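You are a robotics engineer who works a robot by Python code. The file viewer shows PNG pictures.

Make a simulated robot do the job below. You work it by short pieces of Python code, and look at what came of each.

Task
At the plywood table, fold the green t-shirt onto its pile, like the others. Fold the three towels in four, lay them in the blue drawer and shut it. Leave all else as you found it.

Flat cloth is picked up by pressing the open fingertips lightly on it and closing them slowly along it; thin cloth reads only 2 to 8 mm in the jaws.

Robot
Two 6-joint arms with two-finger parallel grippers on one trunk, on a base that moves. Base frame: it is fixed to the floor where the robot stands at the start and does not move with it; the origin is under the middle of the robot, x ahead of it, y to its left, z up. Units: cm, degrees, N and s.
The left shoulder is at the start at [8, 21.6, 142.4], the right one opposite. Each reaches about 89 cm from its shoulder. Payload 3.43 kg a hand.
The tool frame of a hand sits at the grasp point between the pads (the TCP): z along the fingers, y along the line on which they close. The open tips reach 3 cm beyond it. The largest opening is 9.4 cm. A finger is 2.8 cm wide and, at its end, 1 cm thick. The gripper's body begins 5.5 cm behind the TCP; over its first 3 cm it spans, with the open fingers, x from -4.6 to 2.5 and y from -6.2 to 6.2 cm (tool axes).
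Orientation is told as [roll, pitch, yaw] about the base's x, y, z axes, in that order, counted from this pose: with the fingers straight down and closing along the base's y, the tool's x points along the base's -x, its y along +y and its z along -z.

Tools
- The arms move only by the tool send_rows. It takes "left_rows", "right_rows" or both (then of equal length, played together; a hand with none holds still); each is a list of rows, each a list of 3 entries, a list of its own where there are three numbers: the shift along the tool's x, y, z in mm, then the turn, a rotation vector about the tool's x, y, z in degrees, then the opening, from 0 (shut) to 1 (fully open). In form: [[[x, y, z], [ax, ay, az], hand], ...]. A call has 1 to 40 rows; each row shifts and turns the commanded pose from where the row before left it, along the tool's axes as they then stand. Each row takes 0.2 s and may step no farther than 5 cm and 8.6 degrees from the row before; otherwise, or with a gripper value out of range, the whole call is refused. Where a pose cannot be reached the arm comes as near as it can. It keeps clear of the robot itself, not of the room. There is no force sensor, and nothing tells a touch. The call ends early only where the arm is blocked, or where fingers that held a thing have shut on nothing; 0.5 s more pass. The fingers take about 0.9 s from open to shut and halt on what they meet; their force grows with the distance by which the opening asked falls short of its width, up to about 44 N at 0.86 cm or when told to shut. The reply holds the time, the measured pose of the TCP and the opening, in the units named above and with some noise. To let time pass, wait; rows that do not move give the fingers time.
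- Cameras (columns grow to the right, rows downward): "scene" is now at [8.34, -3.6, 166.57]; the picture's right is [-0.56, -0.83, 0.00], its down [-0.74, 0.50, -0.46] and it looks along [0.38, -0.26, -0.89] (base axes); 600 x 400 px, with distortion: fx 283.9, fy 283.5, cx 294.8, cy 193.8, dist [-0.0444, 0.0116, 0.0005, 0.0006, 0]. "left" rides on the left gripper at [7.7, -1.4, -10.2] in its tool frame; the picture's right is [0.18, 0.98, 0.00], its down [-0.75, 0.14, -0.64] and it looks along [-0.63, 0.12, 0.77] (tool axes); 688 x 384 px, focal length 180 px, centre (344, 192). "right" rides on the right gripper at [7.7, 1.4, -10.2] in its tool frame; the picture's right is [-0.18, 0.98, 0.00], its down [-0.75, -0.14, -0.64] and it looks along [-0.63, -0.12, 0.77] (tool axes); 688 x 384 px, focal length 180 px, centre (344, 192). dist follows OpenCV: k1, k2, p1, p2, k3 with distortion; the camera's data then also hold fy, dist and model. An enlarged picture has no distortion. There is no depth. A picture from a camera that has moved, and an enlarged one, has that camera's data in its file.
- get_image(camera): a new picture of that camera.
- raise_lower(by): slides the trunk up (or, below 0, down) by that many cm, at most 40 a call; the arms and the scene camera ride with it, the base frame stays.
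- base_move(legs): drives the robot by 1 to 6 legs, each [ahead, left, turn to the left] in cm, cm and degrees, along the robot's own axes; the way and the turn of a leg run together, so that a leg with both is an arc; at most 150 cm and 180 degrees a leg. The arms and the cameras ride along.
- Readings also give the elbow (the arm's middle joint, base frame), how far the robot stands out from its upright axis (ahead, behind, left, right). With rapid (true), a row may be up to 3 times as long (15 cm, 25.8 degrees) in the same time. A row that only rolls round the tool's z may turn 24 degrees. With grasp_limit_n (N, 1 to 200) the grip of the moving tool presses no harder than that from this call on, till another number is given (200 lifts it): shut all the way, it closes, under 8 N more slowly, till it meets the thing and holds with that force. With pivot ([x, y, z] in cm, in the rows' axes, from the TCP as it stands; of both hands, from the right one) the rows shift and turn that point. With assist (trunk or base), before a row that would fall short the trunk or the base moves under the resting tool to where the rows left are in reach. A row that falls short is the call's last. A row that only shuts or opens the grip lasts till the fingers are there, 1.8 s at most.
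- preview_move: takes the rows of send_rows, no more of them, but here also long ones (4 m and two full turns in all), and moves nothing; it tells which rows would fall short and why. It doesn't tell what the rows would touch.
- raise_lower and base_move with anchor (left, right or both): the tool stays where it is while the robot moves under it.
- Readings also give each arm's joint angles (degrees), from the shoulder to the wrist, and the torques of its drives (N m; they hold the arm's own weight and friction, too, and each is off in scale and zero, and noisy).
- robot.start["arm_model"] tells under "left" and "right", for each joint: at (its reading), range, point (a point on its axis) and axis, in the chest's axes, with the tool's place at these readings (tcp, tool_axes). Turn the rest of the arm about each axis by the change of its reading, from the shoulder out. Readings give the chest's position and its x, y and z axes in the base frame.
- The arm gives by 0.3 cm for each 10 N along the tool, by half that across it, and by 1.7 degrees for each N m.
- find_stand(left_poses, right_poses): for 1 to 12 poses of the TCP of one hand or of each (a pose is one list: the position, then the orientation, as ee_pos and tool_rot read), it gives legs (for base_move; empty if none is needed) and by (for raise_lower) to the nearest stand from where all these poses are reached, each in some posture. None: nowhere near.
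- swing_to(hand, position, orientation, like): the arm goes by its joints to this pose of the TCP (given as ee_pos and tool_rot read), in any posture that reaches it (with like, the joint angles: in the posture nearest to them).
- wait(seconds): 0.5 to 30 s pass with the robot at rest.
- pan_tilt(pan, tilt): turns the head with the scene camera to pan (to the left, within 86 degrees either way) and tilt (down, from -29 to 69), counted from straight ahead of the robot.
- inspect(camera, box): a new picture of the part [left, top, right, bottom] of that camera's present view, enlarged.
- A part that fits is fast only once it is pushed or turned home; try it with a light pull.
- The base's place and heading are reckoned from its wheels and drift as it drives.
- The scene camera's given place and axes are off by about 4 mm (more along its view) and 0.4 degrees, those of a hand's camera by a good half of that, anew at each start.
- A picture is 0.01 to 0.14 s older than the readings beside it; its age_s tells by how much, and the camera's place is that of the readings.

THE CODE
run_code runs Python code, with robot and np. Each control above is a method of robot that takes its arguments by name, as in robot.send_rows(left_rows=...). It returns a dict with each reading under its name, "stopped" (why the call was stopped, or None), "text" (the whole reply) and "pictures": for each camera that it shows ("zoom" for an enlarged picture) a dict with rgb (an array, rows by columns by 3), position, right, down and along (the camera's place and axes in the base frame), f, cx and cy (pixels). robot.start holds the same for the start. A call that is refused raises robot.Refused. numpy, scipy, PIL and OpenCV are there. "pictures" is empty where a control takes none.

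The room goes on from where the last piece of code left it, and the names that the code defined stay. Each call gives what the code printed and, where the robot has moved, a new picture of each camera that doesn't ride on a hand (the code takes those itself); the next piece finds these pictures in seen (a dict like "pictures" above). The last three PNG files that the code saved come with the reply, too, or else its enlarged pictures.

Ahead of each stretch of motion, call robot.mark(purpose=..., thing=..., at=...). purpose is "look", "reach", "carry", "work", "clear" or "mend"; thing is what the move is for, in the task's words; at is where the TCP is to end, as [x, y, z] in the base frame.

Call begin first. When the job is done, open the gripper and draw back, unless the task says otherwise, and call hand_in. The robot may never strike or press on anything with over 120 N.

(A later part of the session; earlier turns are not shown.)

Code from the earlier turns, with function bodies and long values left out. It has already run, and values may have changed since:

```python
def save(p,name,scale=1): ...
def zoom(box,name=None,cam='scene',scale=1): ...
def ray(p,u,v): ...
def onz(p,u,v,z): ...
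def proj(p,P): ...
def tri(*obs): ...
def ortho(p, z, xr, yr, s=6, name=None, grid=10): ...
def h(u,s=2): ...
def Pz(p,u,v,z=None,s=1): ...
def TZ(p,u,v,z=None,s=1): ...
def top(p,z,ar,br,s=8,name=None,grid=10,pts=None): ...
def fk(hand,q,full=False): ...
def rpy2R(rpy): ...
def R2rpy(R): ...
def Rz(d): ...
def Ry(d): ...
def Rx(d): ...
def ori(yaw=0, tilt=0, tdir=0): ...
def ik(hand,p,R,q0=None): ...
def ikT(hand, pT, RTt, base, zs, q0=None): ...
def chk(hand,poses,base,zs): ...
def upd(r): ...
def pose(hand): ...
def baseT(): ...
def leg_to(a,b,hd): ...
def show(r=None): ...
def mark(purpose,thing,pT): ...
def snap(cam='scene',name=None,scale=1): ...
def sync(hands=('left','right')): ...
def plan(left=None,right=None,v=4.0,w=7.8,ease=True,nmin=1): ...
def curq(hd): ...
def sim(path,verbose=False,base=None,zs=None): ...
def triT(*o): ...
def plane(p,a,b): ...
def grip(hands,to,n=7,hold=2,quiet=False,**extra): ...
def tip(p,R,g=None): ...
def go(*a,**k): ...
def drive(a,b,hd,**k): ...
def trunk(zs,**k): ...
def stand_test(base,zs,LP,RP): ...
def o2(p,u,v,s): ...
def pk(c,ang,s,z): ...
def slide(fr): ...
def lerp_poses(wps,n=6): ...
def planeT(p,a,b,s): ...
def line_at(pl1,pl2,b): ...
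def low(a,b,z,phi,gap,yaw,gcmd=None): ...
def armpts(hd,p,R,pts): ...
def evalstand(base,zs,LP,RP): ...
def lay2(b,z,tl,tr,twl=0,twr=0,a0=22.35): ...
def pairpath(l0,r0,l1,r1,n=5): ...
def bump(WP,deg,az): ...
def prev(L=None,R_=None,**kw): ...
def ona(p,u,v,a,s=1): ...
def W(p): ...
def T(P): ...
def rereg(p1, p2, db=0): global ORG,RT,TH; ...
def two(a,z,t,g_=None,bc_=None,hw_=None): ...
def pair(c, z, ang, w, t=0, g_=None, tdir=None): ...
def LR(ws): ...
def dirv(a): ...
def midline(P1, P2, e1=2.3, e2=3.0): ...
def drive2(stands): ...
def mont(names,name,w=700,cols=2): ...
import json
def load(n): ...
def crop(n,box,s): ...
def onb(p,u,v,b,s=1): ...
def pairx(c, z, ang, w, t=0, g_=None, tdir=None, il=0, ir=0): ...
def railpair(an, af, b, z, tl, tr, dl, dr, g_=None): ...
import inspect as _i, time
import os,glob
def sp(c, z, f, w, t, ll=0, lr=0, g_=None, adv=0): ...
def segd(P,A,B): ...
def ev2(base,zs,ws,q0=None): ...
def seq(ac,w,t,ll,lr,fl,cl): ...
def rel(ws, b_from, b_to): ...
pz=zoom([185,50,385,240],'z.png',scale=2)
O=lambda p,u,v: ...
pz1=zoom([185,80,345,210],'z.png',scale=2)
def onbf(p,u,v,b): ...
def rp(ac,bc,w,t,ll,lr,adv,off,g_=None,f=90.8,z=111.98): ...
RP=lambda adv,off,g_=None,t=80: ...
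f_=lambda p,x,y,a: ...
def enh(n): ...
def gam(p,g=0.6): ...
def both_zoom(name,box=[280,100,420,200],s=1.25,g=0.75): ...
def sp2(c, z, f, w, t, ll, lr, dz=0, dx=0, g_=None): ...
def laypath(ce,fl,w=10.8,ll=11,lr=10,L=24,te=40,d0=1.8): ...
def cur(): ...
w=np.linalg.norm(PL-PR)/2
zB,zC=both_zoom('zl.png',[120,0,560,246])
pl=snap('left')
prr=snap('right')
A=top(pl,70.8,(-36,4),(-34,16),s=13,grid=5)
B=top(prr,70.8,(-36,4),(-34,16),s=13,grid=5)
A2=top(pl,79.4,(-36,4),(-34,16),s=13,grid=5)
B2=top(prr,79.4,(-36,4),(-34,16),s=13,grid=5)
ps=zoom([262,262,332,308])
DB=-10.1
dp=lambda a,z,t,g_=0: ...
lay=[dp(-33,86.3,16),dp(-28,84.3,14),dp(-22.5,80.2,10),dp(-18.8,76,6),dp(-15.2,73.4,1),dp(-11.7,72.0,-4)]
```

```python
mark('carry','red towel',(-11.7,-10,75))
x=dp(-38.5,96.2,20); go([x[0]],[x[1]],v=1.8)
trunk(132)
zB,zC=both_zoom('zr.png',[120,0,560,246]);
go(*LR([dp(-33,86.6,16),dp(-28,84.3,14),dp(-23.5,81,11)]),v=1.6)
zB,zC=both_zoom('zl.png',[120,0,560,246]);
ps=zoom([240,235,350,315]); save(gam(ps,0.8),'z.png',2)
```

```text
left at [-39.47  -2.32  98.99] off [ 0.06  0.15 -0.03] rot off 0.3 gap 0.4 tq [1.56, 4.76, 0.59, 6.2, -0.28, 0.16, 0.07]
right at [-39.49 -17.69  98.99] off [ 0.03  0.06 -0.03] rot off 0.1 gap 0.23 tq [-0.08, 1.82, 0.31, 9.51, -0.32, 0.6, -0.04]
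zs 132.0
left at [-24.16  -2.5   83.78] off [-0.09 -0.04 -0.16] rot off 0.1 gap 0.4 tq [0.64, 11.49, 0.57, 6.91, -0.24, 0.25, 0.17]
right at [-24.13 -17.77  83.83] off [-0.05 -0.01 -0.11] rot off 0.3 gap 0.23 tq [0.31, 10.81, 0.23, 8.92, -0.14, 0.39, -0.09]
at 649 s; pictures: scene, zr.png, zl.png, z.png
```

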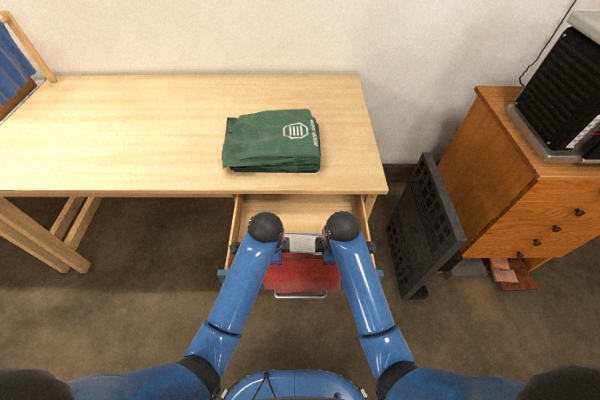

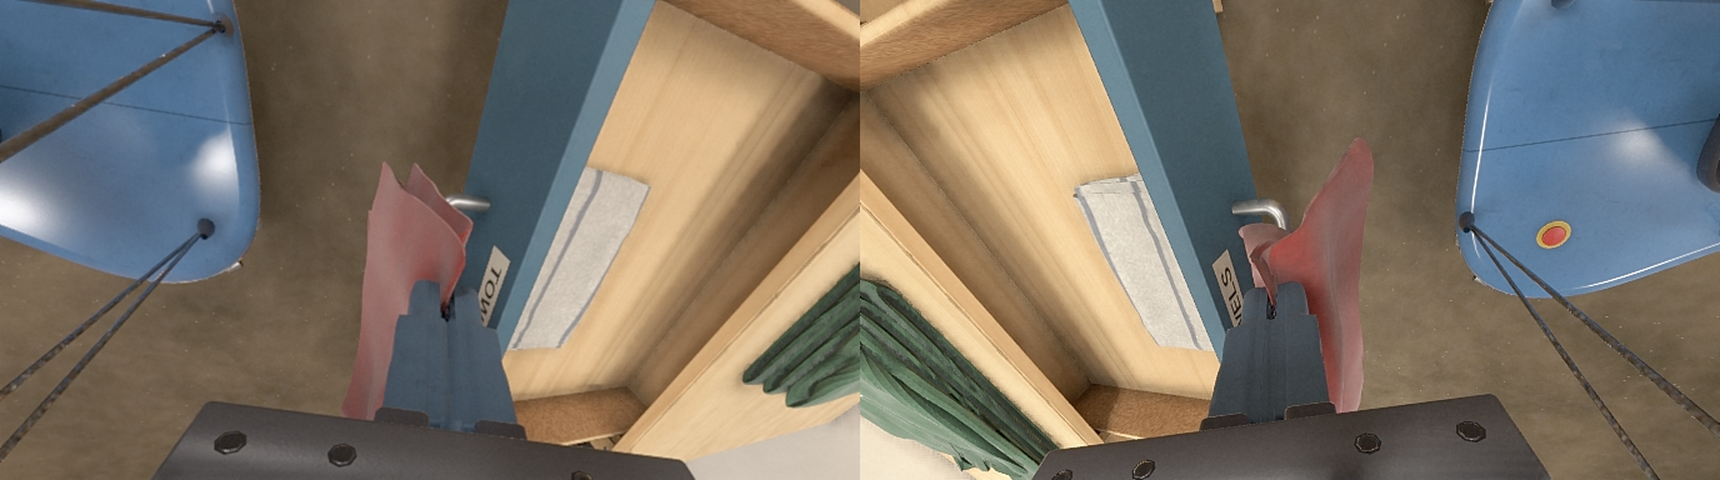

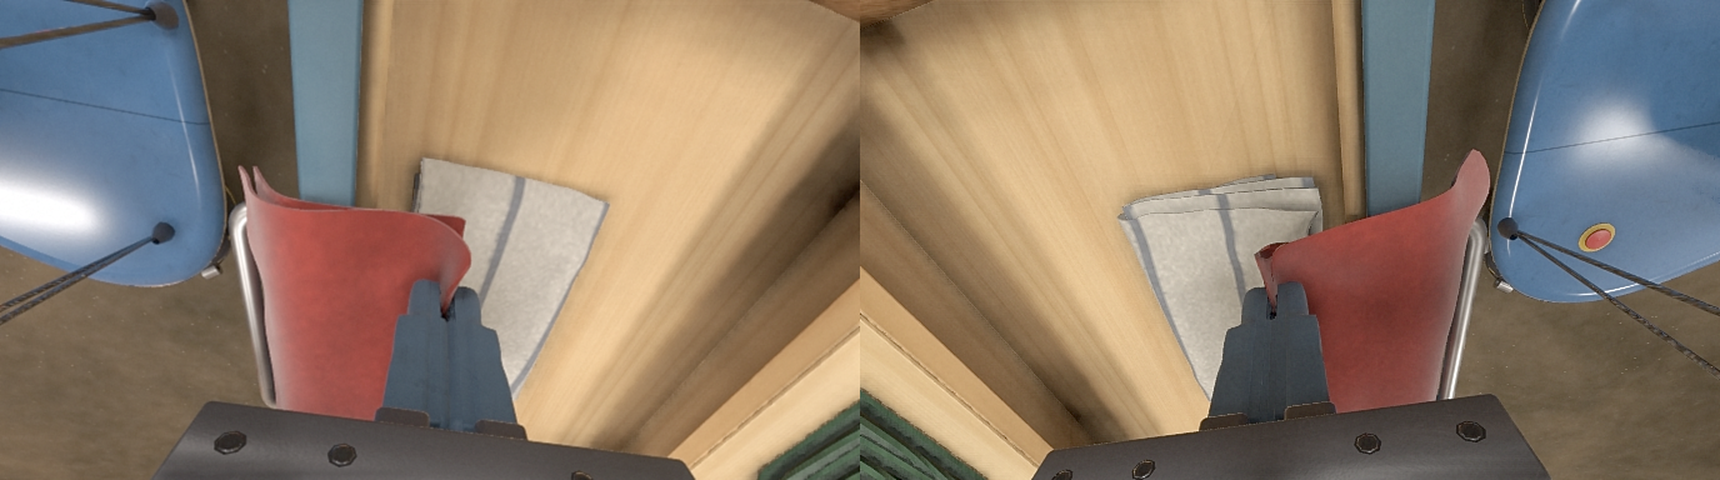

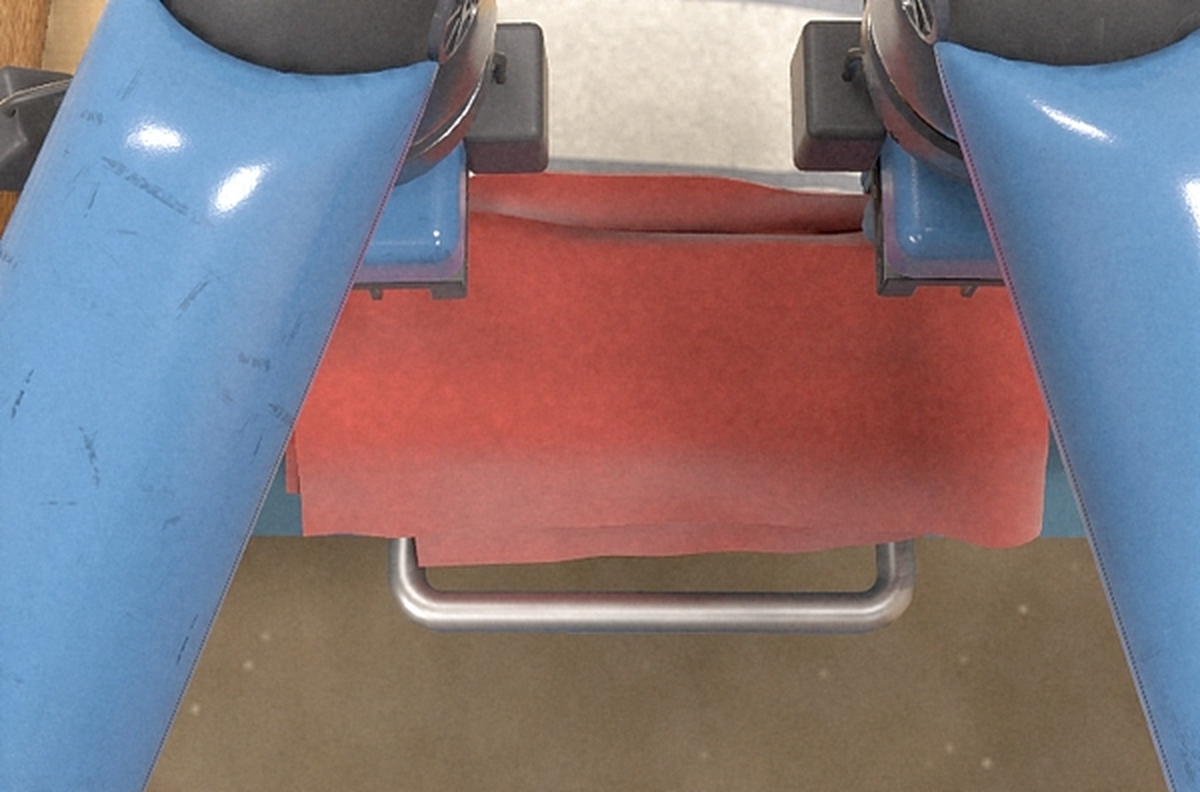

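```python
go(*LR([dp(-18.8,76.2,6),dp(-15.0,73.5,1),dp(-11.5,72.0,-4)]),v=[1.6,1.3,1.0])
zB,zC=both_zoom('zl.png',[120,0,560,246]);
ps=zoom([240,215,350,295]); save(gam(ps,0.8),'z.png',2)
```

```text
left at [-11.39  -2.51  74.82] off [-0.1  -0.04 -0.17] rot off 0.2 gap 0.4 tq [1.39, 20.84, 0.7, 6.0, -0.1, -0.05, 0.08]
right at [-11.35 -17.75  74.78] off [-0.06  0.02 -0.21] rot off 0.2 gap 0.23 tq [0.48, 18.95, 0.23, 8.79, -0.06, -0.18, -0.06]
at 653 s; pictures: scene, zl.png, z.png
```

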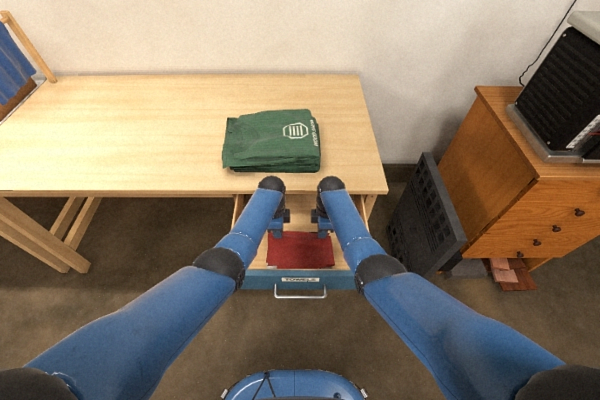

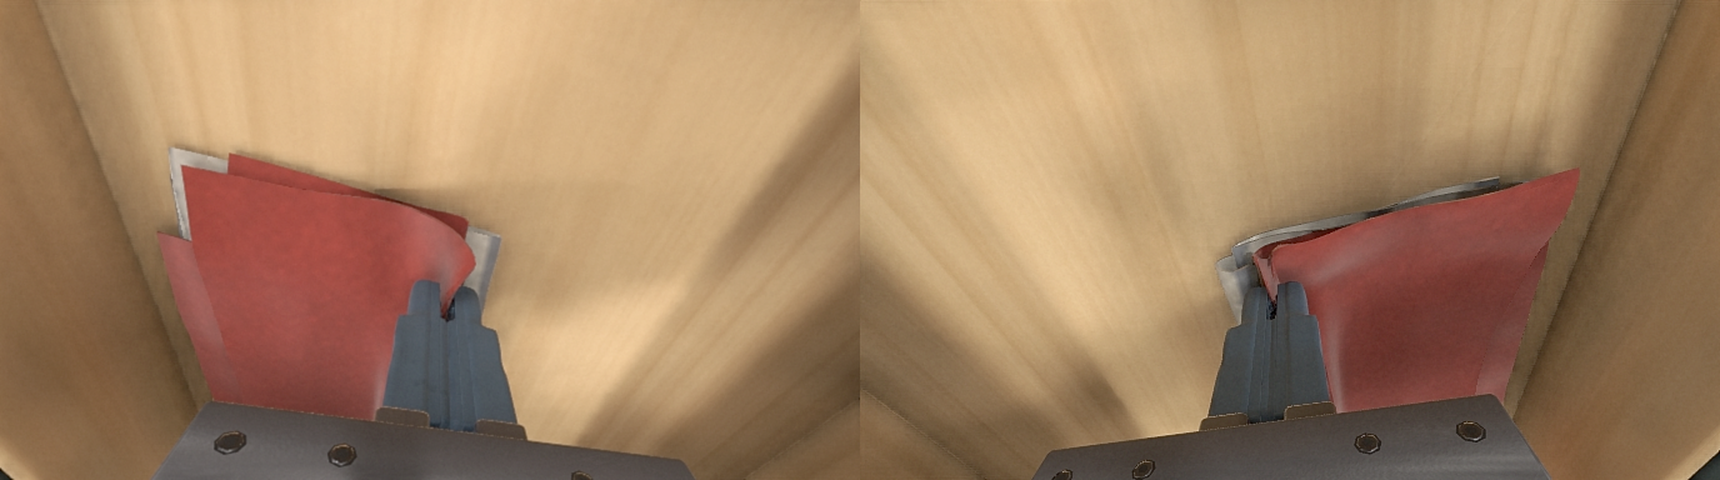

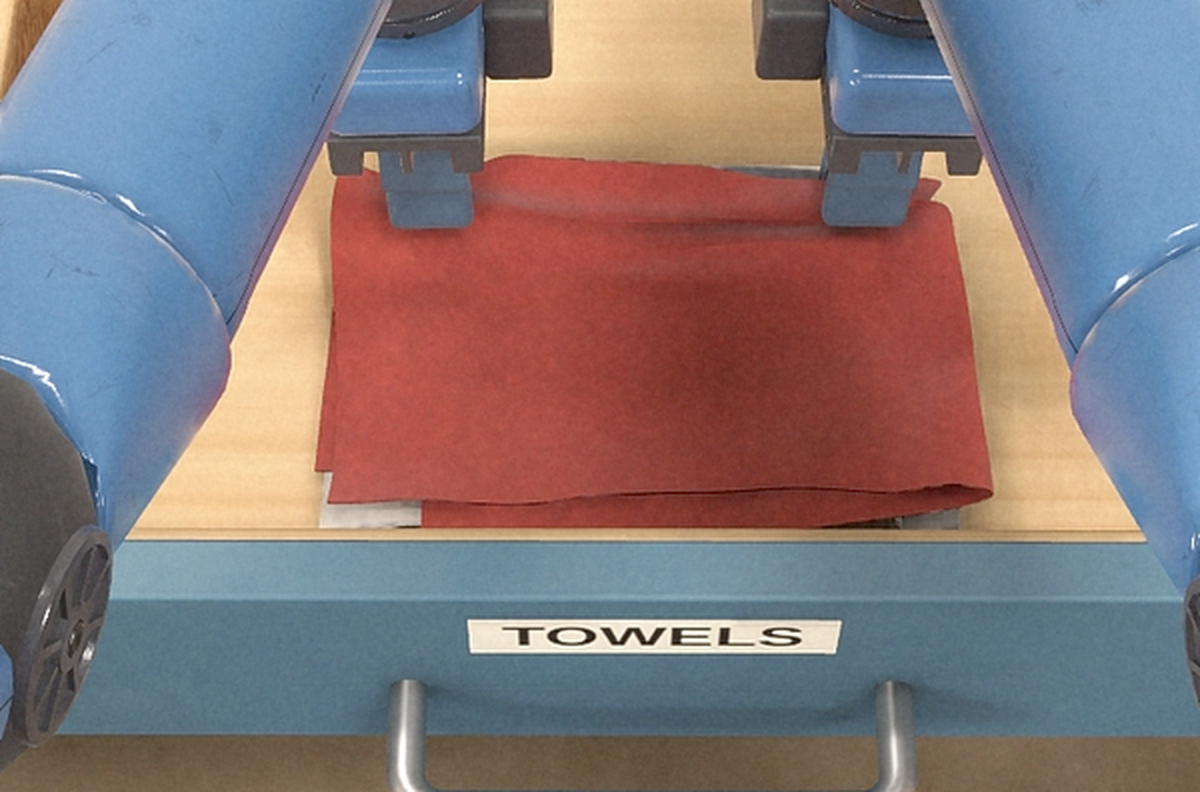

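```python
mark('clear','red towel',(-17,-10,92))
x=dp(-11.0,72.4,-4,3.2); go([x[0]],[x[1]],nmin=5)
dq=lambda a,z,t,ww,g_:pairx((a,DB),z,90,ww,t,g_,0,2,2.5)
go(*LR([dq(-9.9,73.4,-3,w,3.6),dq(-10.5,77.5,0,w+0.5,4.0),dq(-13.5,84,8,w+2.5,4.2),dq(-17,90,15,w+5.5,4.2)]),v=[0.9,2,3,3.5])
zB,zC=both_zoom('zl.png',[200,50,480,206]);
ps=zoom([245,215,355,295]); save(gam(ps,0.8),'z.png',2)
```

```text
left at [-10.84  -2.52  75.16] off [-0.05 -0.06 -0.23] rot off 0.2 gap 3.2 tq [0.83, 20.8, 0.59, 5.88, 0.02, -0.11, 0.11]
right at [-10.82 -17.74  75.2 ] off [-0.03  0.02 -0.19] rot off 0.2 gap 3.15 tq [0.34, 19.97, 0.22, 8.38, 0.02, -0.06, -0.05]
left at [-17.83   3.04  92.74] off [-0.05  0.01 -0.16] rot off 0.2 gap 4.1 tq [0.77, 14.68, 0.63, 5.93, -0.07, 0.28, 0.11]
right at [-17.79 -23.24  92.77] off [-0.02  0.02 -0.13] rot off 0.4 gap 4.05 tq [0.11, 13.89, 0.28, 8.39, -0.04, 0.46, -0.04]
at 657 s; pictures: scene, zl.png, z.png
```

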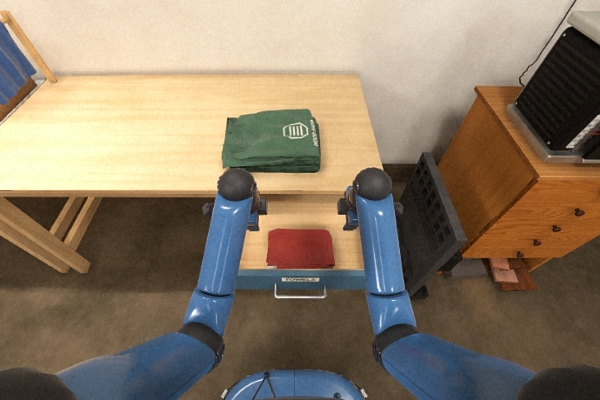

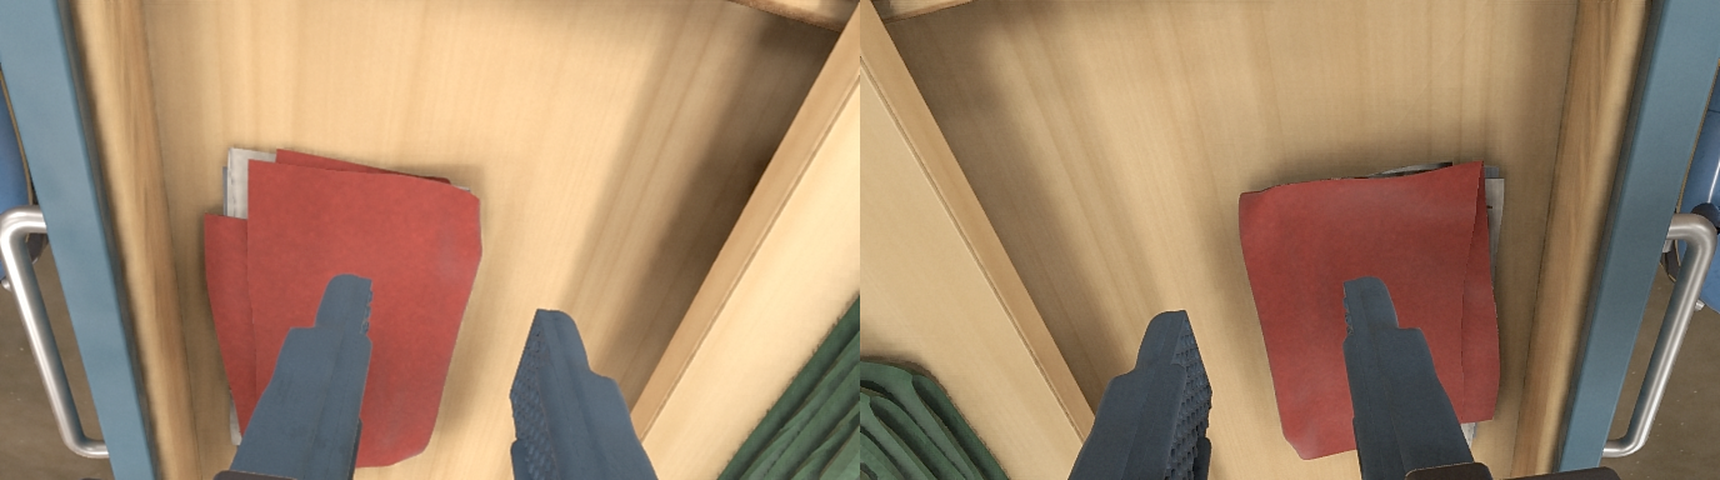

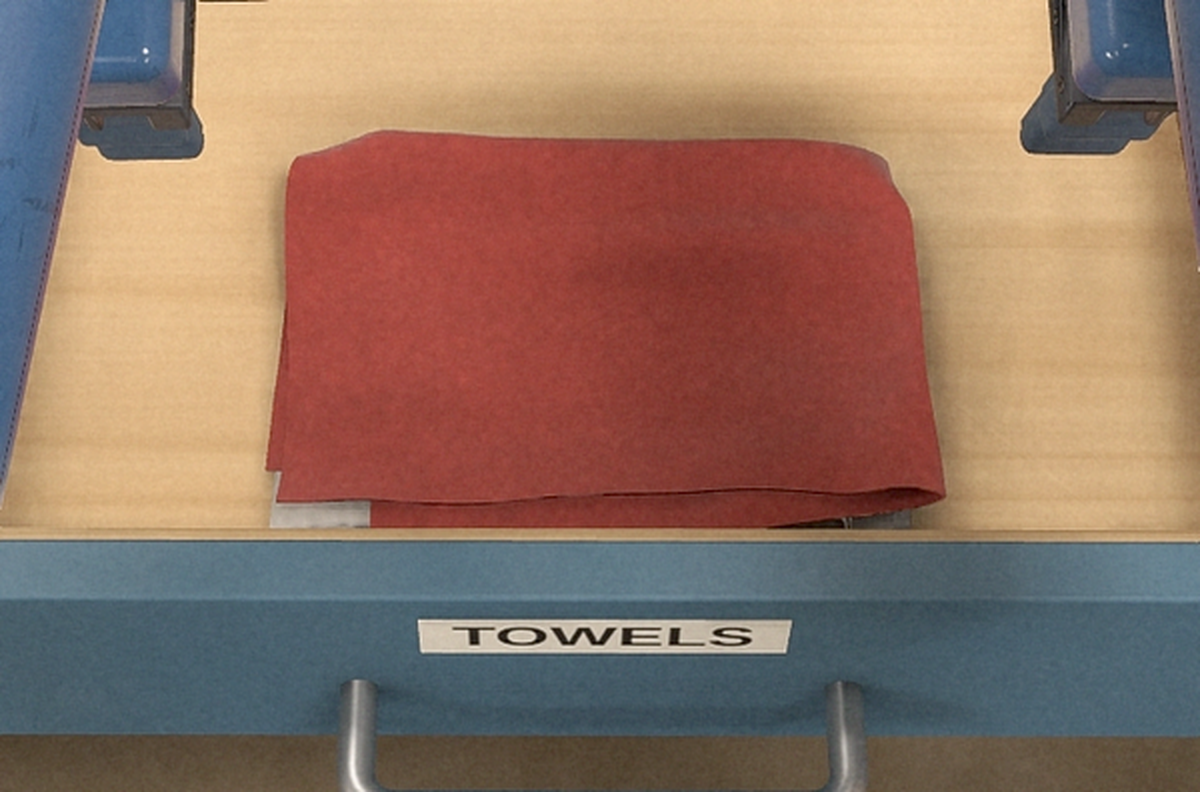

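```python
hl=zoom([250,80,380,215],cam='left'); hr=zoom([310,80,440,215],cam='right')
A=top(hl,71.3,(-30,-4),(-26,7),s=26,grid=2); B=top(hr,71.3,(-30,-4),(-26,7),s=26,grid=2)
save(np.hstack([gam({'rgb':A},.7),gam({'rgb':B},.7)]),'m.png')
h2=zoom([315,92,420,125],cam='right'); h1=zoom([262,90,367,125],cam='left'); save(np.vstack([gam(h1,.55),gam(h2,.55)]),'zr.png',1.8)
```

```text
at 657 s; pictures: m.png, zr.png
```

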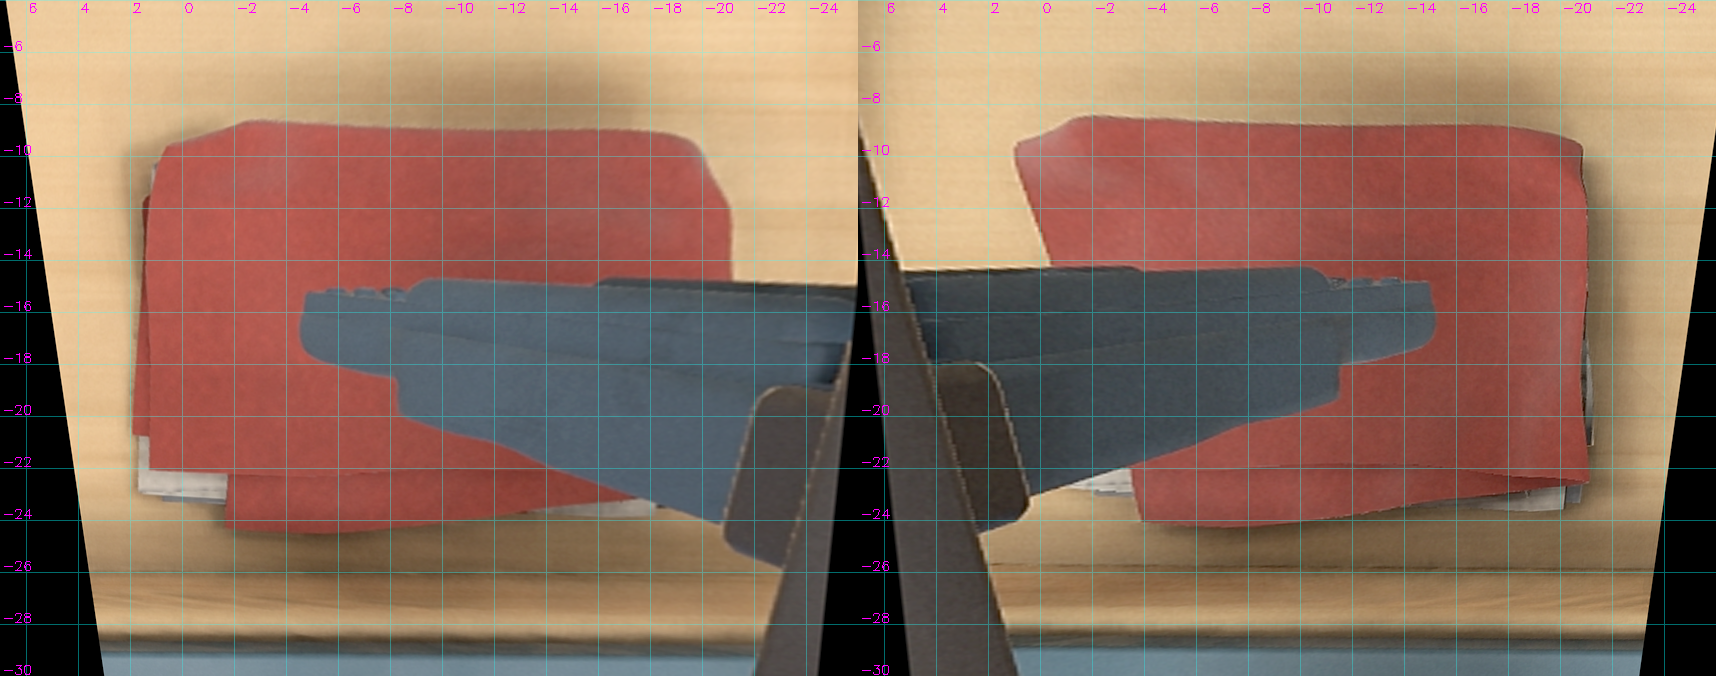

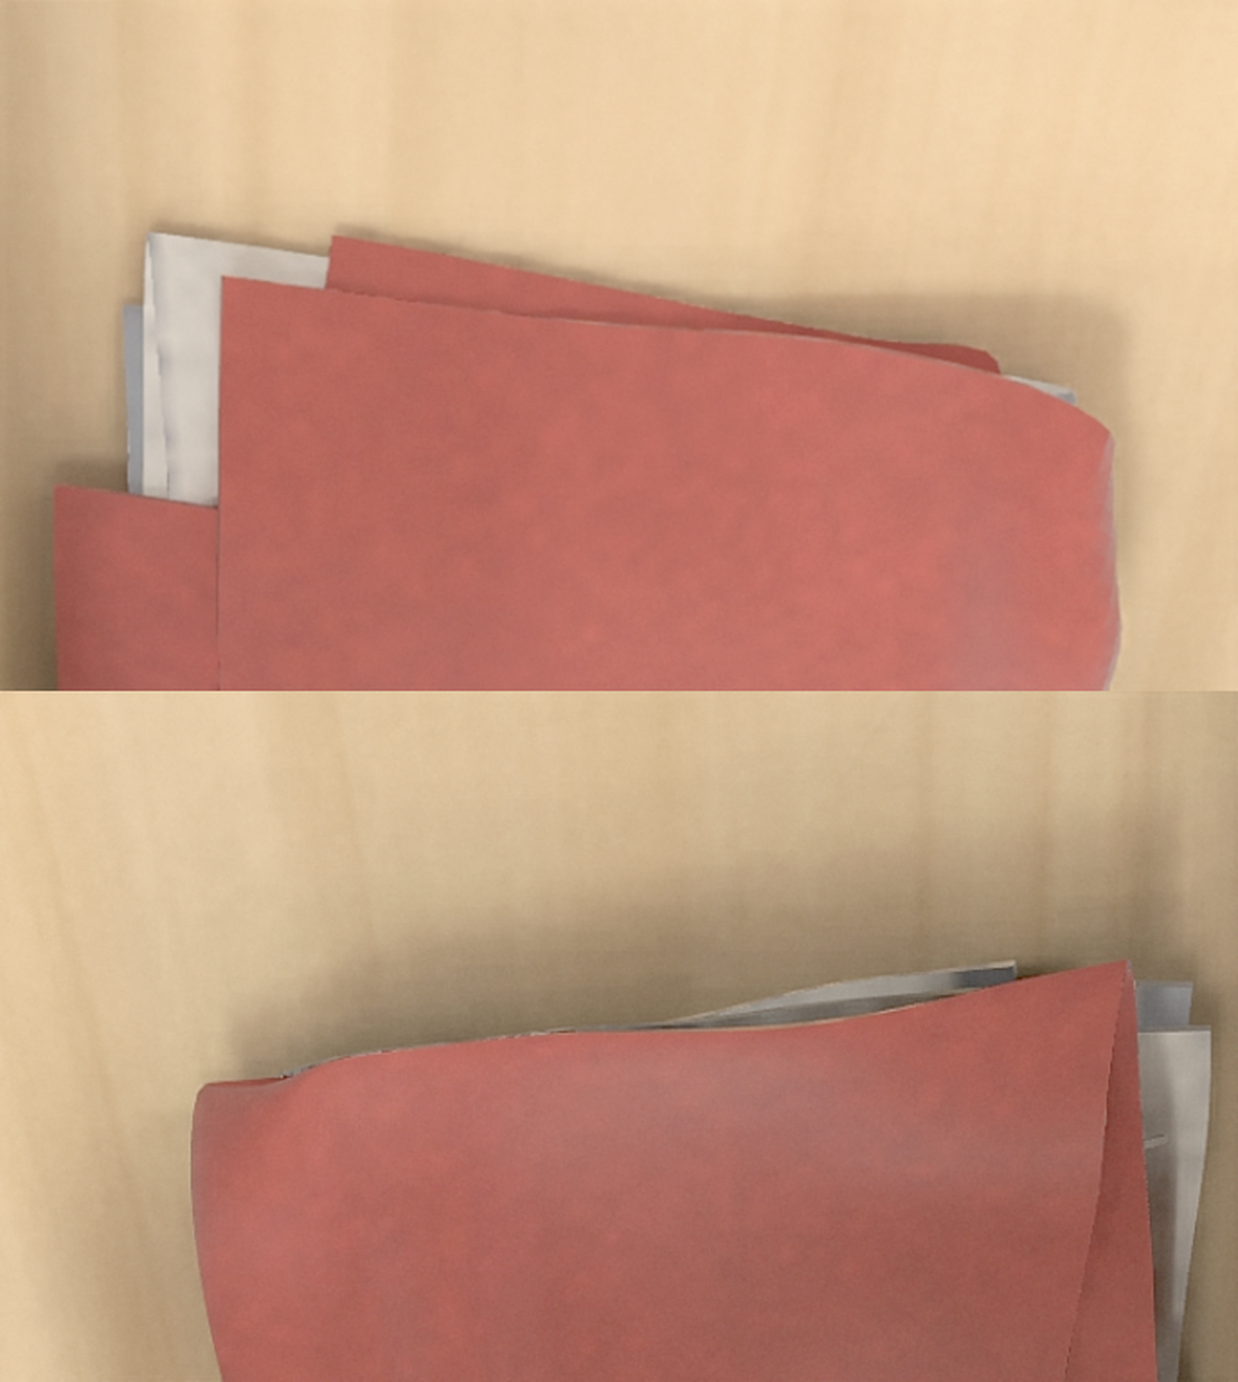

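```python
print('blue far top',onb(pz,868,103,114.0,2),'far post',onb(pz,900,66,114.2,2),onb(pz1,1100,335,113,2))
def seqb(ac,w,t,ll,lr,fl,ce):
    return [rp(ac,114,w,t,ll,lr,-8,0),rp(ac,114,w,t,ll,lr,2.6,0),sp((ac-2,104),121,88,w,76,ll,lr),sp((ac-6,96),120,82,w,70,ll,lr)]+laypath(ce,fl,w,ll,lr,L=23.5,te=37,d0=0)
res=[];t0=time.time()
for bb in (68,74,80):
  for hd_ in (25,35,45):
    for zs in (132,137,141):
      for ll,lr in ((15,15),(25,25)):
        base=(-24.5,bb,hd_)
        e=ev2(base,zs,seqb(52.2,10.2,80,ll,lr,66,(30,76))[:4]); res.append(([float(x) for x in e[:4]],base,zs,ll,lr,e[4]))
print(time.time()-t0)
res.sort(key=lambda x:(x[0][0]>0.1,x[0][0],-min(x[0][1]*2,x[0][3])))
for x in res[:14]: print(x[:5])
print(res[0][5])
```

```text
blue far top [ 66.3 114.  111.8] far post [ 70.9 114.2 113.4] [ 71.2 113.   80.6]
6.412446975708008
([0.0, -2.5, 1.7, 5.0], (-24.5, 80, 35), 132, 25, 25)
([0.4, -1.0, 1.7, 9.0], (-24.5, 74, 45), 132, 25, 25)
([1.2, -3.5, 1.7, 0.0], (-24.5, 80, 35), 137, 25, 25)
([1.3, -0.3, 1.7, 0.0], (-24.5, 68, 45), 132, 25, 25)
([1.3, -1.2, 1.7, 10.0], (-24.5, 80, 45), 132, 25, 25)
([1.4, -1.5, 1.7, 0.0], (-24.5, 74, 45), 137, 25, 25)
([1.6, -1.5, 1.7, 0.0], (-24.5, 74, 35), 132, 25, 25)
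([1.8, -3.2, 2.3, 0.0], (-24.5, 80, 35), 132, 15, 15)
([2.3, -2.0, 1.7, 5.0], (-24.5, 80, 45), 137, 25, 25)
([2.3, -2.9, 1.7, 0.0], (-24.5, 80, 25), 132, 25, 25)
([2.4, -1.2, 1.7, 0.0], (-24.5, 74, 45), 141, 25, 25)
([2.6, -3.1, 1.7, 0.0], (-24.5, 80, 35), 141, 25, 25)
([2.8, -0.3, 1.7, 0.0], (-24.5, 68, 45), 137, 25, 25)
([3.1, -1.7, 1.7, 0.0], (-24.5, 74, 35), 137, 25, 25)
[[ -50.   60.   37.  -80.  -82.   -4.   18.   49.   58.   65.  -54. -155.]
 [ -41.   53.   48.  -77.  -74.   -9.    9.   59.   35.   71.  -41. -167.]
 [ -52.   57.   60.  -74.  -86.  -22.   18.   49.   77.   51.  -65. -136.]
 [ -58.   51.   74.  -69.  -92.  -28.   24.   40.   98.   44.  -77. -128.]]
at 657 s; pictures: none, as the robot has not moved
```

```python
def rp2(aL,aR,tl,tr,ll,lr,advL,advR,offL=0,offR=0,g_=None,bL=113.8,bR=114.1,z=111.98,f=90.8):
    l=rp(aL,bL,0,tl,ll,0,advL,offL,g_,f,z)[0]; r=rp(aR,bR,0,tr,0,lr,advR,offR,g_,f,z)[1]; return l,r
def handpts(w):
    p,R=w[0],w[1]
    loc=np.array([[x,y,z] for x in (-2.5,2.5) for y in (-6.2,6.2) for z in (-5.5,-8.5)]+[[x,y,z] for x in(-5.5,) for y in (-2,2) for z in (-5.8,-10)]+[[x,y,z] for x in (6.2,9.4) for y in (-3.2,3.2) for z in (-8.4,-12)])
    return p+loc@R.T
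def rackcl(w):
    P=handpts(w); d=segd(P,(2,113.2,112),(71,114.2,112))-1.2
    m=(P[:,2]<112)&(P[:,0]>38)&(P[:,0]<68); d=np.where(m,np.minimum(d,112.3-P[:,1]),d)
    return min(d.min(),(segd(P,(71,114.2,82),(71,114.2,113))-2).min())
rng=np.random.default_rng(0); res=[]; t0=time.time()
while time.time()-t0<40:
    base=(-24.5,rng.uniform(62,84),rng.uniform(15,50)); zs=rng.uniform(131,150); tl=rng.uniform(25,80); tr=rng.uniform(35,85); ll=rng.uniform(15,50); lr=rng.uniform(10,45)
    ws=[rp2(42.3,63.6,tl,tr,ll,lr,-5,-5),rp2(42.3,63.6,tl,tr,ll,lr,2.8,2.8)]
    rc=min(rackcl(ws[1][0]),rackcl(ws[1][1]))
    if rc<1.0: continue
    e=ev2(base,zs,ws); res.append(([float(x) for x in e[:4]],round(rc,1),np.round(base,0).tolist(),*[round(x) for x in (zs,tl,tr,ll,lr)],e[4]))
res.sort(key=lambda x:(x[0][0]>0.1,x[0][0],-min(x[0][1]*2,x[0][3])))
print(len(res))
for x in res[:16]: print(x[:8],x[8][1].tolist())
```

```text
513
([0.0, 6.9, -2.6, 19.0], np.float64(2.1), [-24.0, 80.0, 44.0], 139, 37, 44, 45, 22) [-40.0, 46.0, 63.0, -27.0, -60.0, -16.0, 17.0, 65.0, 30.0, 29.0, -56.0, -153.0]
([0.0, 6.4, -2.3, 27.0], np.float64(1.6), [-24.0, 77.0, 47.0], 132, 57, 62, 44, 27) [-44.0, 50.0, 61.0, -42.0, -57.0, -23.0, 20.0, 56.0, 50.0, 39.0, -53.0, -145.0]
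([0.0, 5.5, -2.3, 17.0], np.float64(1.1), [-24.0, 82.0, 40.0], 138, 56, 66, 45, 29) [-41.0, 42.0, 67.0, -45.0, -58.0, -17.0, 14.0, 53.0, 44.0, 49.0, -43.0, -155.0]
([0.0, 4.0, 0.1, 16.0], np.float64(1.3), [-24.0, 80.0, 43.0], 133, 55, 74, 30, 27) [-45.0, 58.0, 48.0, -51.0, -72.0, -12.0, 18.0, 53.0, 48.0, 57.0, -45.0, -156.0]
([0.0, 3.7, -1.5, 16.0], np.float64(1.8), [-24.0, 81.0, 38.0], 136, 67, 57, 49, 25) [-38.0, 37.0, 73.0, -51.0, -52.0, -23.0, 11.0, 63.0, 31.0, 42.0, -48.0, -156.0]
([0.0, 1.6, -1.6, 15.0], np.float64(1.0), [-24.0, 81.0, 41.0], 147, 45, 49, 36, 32) [-41.0, 48.0, 47.0, -43.0, -59.0, -2.0, 12.0, 57.0, 27.0, 35.0, -35.0, -157.0]
([0.0, 1.6, 0.3, 27.0], np.float64(1.0), [-24.0, 82.0, 44.0], 134, 55, 63, 28, 30) [-47.0, 60.0, 41.0, -53.0, -71.0, -7.0, 18.0, 50.0, 56.0, 39.0, -51.0, -145.0]
([0.0, 9.7, -1.9, 2.0], np.float64(1.8), [-24.0, 79.0, 45.0], 144, 39, 59, 48, 25) [-39.0, 43.0, 58.0, -29.0, -49.0, -14.0, 18.0, 61.0, 22.0, 54.0, -39.0, -170.0]
([0.0, 0.8, -1.7, 16.0], np.float64(2.0), [-24.0, 81.0, 44.0], 134, 73, 61, 41, 19) [-46.0, 47.0, 58.0, -63.0, -58.0, -16.0, 20.0, 61.0, 39.0, 48.0, -58.0, -156.0]
([0.0, 0.3, -0.4, 22.0], np.float64(1.3), [-24.0, 70.0, 49.0], 134, 72, 63, 34, 29) [-42.0, 61.0, 31.0, -69.0, -52.0, -5.0, 16.0, 65.0, 29.0, 41.0, -38.0, -150.0]
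([0.0, 6.7, -1.1, 0.0], np.float64(2.3), [-24.0, 83.0, 42.0], 136, 45, 75, 34, 18) [-45.0, 53.0, 55.0, -40.0, -72.0, -11.0, 22.0, 58.0, 33.0, 71.0, -53.0, -172.0]
([0.0, -0.8, -1.1, 22.0], np.float64(1.1), [-24.0, 80.0, 38.0], 135, 73, 62, 38, 30) [-41.0, 44.0, 61.0, -65.0, -61.0, -16.0, 9.0, 59.0, 40.0, 41.0, -43.0, -150.0]
([0.0, -3.0, 0.5, 17.0], np.float64(1.6), [-24.0, 82.0, 43.0], 138, 68, 62, 29, 26) [-49.0, 59.0, 29.0, -70.0, -66.0, 4.0, 19.0, 52.0, 47.0, 47.0, -50.0, -155.0]
([0.0, -4.5, 0.8, 23.0], np.float64(2.3), [-24.0, 79.0, 43.0], 137, 69, 46, 28, 25) [-46.0, 61.0, 29.0, -70.0, -66.0, 2.0, 14.0, 63.0, 35.0, 28.0, -54.0, -149.0]
([0.0, -4.8, 0.9, 17.0], np.float64(1.6), [-24.0, 81.0, 33.0], 133, 65, 57, 18, 27) [-39.0, 60.0, 41.0, -64.0, -83.0, -7.0, 4.0, 70.0, 23.0, 41.0, -44.0, -155.0]
([0.0, -6.7, -0.8, 20.0], np.float64(1.1), [-24.0, 83.0, 49.0], 137, 77, 46, 37, 31) [-54.0, 57.0, 30.0, -79.0, -58.0, 4.0, 23.0, 49.0, 62.0, 22.0, -63.0, -143.0]
at 657 s; pictures: none, as the robot has not moved
```

```python
fs=sorted(glob.glob('pics/*.json'),key=lambda s:int(s[5:].split('_')[0]))[-75:]
for f in fs:
    d=json.load(open(f)); 
    if 'position' in d: print(f[5:-5],T(d['position']).round(1),round(d.get('f',0)),end=' | ')
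print()
p=snap('scene'); zb_=zoom([200,330,400,400],'z.png',scale=2)
print(robot.start['text'][:1500] if 'text' in robot.start else robot.start.keys())
```

```text
872_zoom [ 33.5  70.2 118.7] 269 | 873_zoom [-18.9  59.9 166.5] 584 | 874_scene [-18.9  59.9 166.5] 284 | 875_zoom [  0.7  87.3 115. ] 374 | 876_zoom [ 33.5  70.2 118.7] 446 | 877_zoom [-18.9  59.9 166.5] 1718 | 879_scene [-18.9  59.9 166.5] 284 | 882_zoom [-0.6 74.9 91.6] 269 | 883_zoom [31.6 56.7 94. ] 269 | 884_zoom [-18.9  59.9 166.5] 688 | 885_scene [-18.9  59.9 166.5] 284 | 890_zoom [-18.9  59.9 166.5] 688 | 891_scene [-18.9  59.9 166.5] 284 | 892_left [  2.2  77.8 106.2] 180 | 893_right [ 32.4  56.9 107.9] 180 | 895_zoom [-15.4  65.7 166.5] 650 | 898_left [ 29.   94.7 101.4] 180 | 899_right [ 16.   65.9 101.4] 180 | 900_scene [-15.4  65.8 166.5] 284 | 903_zoom [29.2 94.1 95.1] 554 | 904_zoom [16.1 65.7 95.1] 554 | 906_zoom [29.3 94.1 95.1] 554 | 907_zoom [16.2 65.7 95.1] 554 | 908_scene [-15.6  65.8 166.5] 284 | 912_zoom [29.8 93.9 95.1] 554 | 914_zoom [29.8 93.9 95.1] 554 | 915_scene [-15.5  65.8 166.5] 284 | 916_zoom [29.8 93.9 95.1] 1064 | 919_zoom [30.1 93.9 98. ] 1064 | 920_zoom [30.1 93.9 98. ] 443 | 921_zoom [16.  65.8 98.1] 443 | 922_zoom [-15.4  65.8 166.5] 924 | 923_scene [-15.4  65.8 166.5] 284 | 924_left [30.1 93.9 98. ] 180 | 925_right [16.  65.8 98.1] 180 | 926_zoom [30.1 93.9 98. ] 769 | 927_zoom [30.1 93.9 98. ] 443 | 930_zoom [ 30.1  93.9 100.5] 443 | 931_zoom [ 16.   65.8 100.6] 443 | 932_zoom [-15.4  65.9 166.5] 924 | 933_scene [-15.4  65.9 166.5] 284 | 936_zoom [ 29.4  94.2 103.9] 443 | 937_zoom [ 15.3  66.1 104. ] 443 | 938_zoom [-15.4  65.9 166.5] 924 | 939_scene [-15.4  65.9 166.5] 284 | 942_zoom [ 26.   93.9 110.1] 443 | 943_zoom [ 13.8  65.  109.5] 443 | 944_zoom [-15.4  65.8 166.5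] 926 | 945_scene [-15.4  65.8 166.5] 284 | 949_zoom [-38.    7.6 109.2] 281 | 950_zoom [-38.  -23.6 109.4] 281 | 951_zoom [-60.8  -8.1 166.5] 650 | 952_scene [-60.8  -8.1 166.5] 284 | 953_left [-38.    7.6 109.2] 180 | 954_right [-38.  -23.7 109.4] 180 | 955_zoom [-60.8  -8.1 166.5] 2403 | 959_scene [-60.8  -8.1 166.5] 284 | 963_zoom [-44.3   5.5  98.7] 281 | 964_zoom [-44.3 -25.7  98.8] 281 | 967_zoom [-27.5   5.4  93.2] 281 | 968_zoom [-27.4 -25.9  93.2] 281 | 969_zoom [-60.8  -8.  157.4] 1384 | 970_scene [-60.8  -8.  157.4] 284 | 973_zoom [-12.    5.4  84.8] 281 | 974_zoom [-12.1 -25.8  84.8] 281 | 975_zoom [-60.8  -8.  157.4] 1391 | 976_scene [-60.8  -8.  157.4] 284 | 981_zoom [-21.8  11.  101.9] 443 | 982_zoom [-21.7 -31.3 102. ] 443 | 983_zoom [-60.8  -8.  157.4] 1391 | 984_scene [-60.8  -8.  157.4] 284 | 985_zoom [-21.8  11.  101.9] 512 | 986_zoom [-21.7 -31.3 102. ] 512 | 987_zoom [-21.7 -31.3 102. ] 1180 | 988_zoom [-21.8  11.  101.9] 1180 | 
time: 0.0
left_ee_pos: [38.77, -3.68, 89.65]
left_tool_rot: [0.0, 0.0, 0.0]
left_finger_gap: 9.4
left_joint angles: [-39.4, 6.8, 0.0, 95.7, 0.0, -102.5, 39.4]
left_joint torques: [0.93, 12.01, 0.62, 6.54, 0.02, -0.07, 0.12]
left_elbow: [14.2, 16.5, 106.9]
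right_ee_pos: [27.18, -42.17, 95.1]
right_tool_rot: [-0.1, -0.2, -0.1]
right_finger_gap: 9.4
right_joint angles: [47.1, -9.7, 0.0, 123.7, 0.1, -113.8, -47.0]
right_joint torques: [0.21, 5.51, 0.27, 8.87, -0.03, 0.0, -0.05]
right_elbow: [6.3, -19.8, 106.1]
trunk travel left (down, up): [-75.6, 8.4]
robot x, y, heading: [0.17, -0.16, -0.0]
stands out: [44.0, 33.0, 31.0, 48.0]
chest position: [0.02, -0.01, 142.42]
chest axes: [[1.0, 0.0, -0.0001], [0.0, 1.0, 0.0001], [0.0001, -0.0001, 1.0]]
head pan, tilt: [-34.0, 62.7]
at 657 s; pictures: z.png
```

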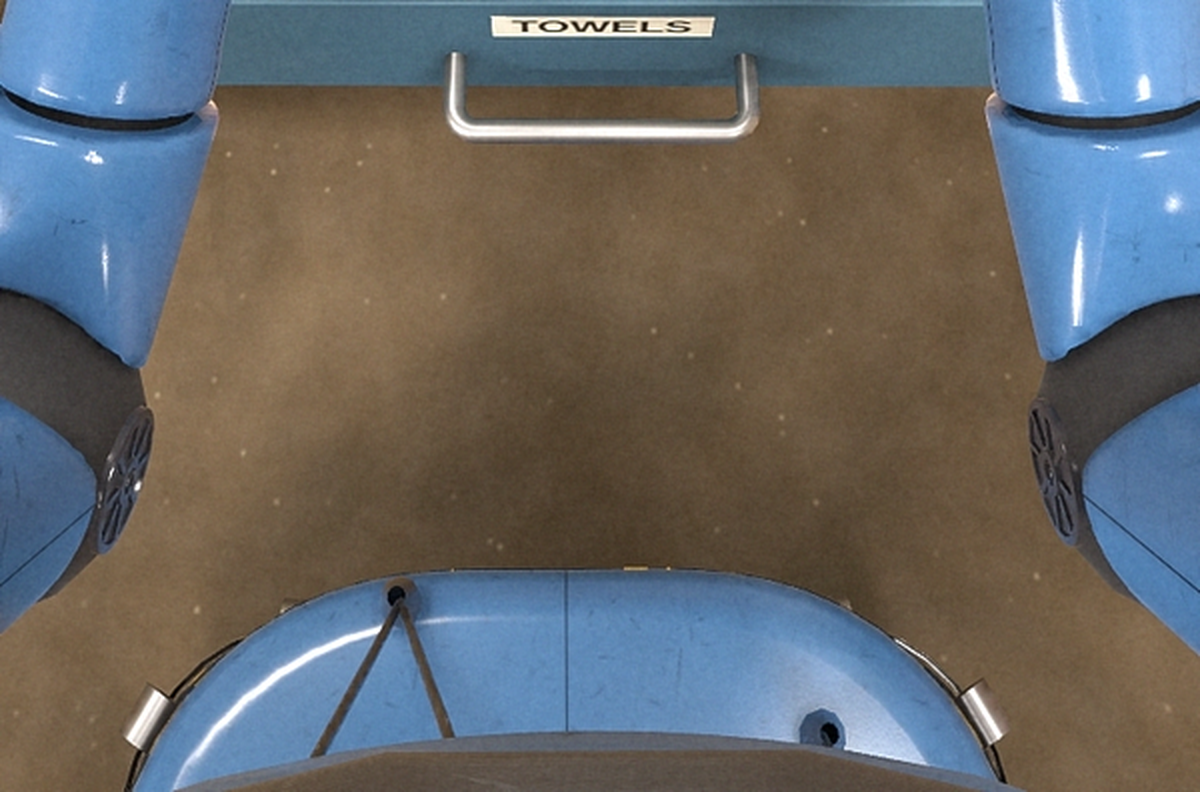

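```python
b=baseT()
for z in (10,20,30): print(z,[ (TZ(zb_,u_,v_,z,2)[:2]-b[:2]).round(0).tolist() for u_,v_ in ((600,570),(400,580),(285,605),(130,720),(1005,720),(398,595))])
d=load('963_zoom'); d2=load('967_zoom'); d3=load('949_zoom')
print('anchor',triT((d,206/1.25,228/1.25),(d2,162/1.25,232/1.25))[0]-np.r_[b[:2],0],triT((d,206/1.25,228/1.25),O(zb_,398,595))[0]-np.r_[b[:2],0])
mont(['898_left','899_right','949_zoom','950_zoom'],'m.png',w=860)
print('leg',triT(O(p,0,0),O(load('900_scene'),0,0)) if 0 else '')
```

```text
10 [[25.0, -2.0], [25.0, 13.0], [23.0, 21.0], [16.0, 31.0], [16.0, -32.0], [24.0, 13.0]]
20 [[24.0, -2.0], [24.0, 12.0], [22.0, 20.0], [16.0, 29.0], [16.0, -29.0], [23.0, 12.0]]
30 [[23.0, -2.0], [23.0, 11.0], [22.0, 18.0], [15.0, 27.0], [15.0, -27.0], [22.0, 11.0]]
anchor [ 15.17254564 -15.78736876  28.31      ] [20.61254564  5.53263124 76.22      ]
leg
at 657 s; pictures: m.png
```

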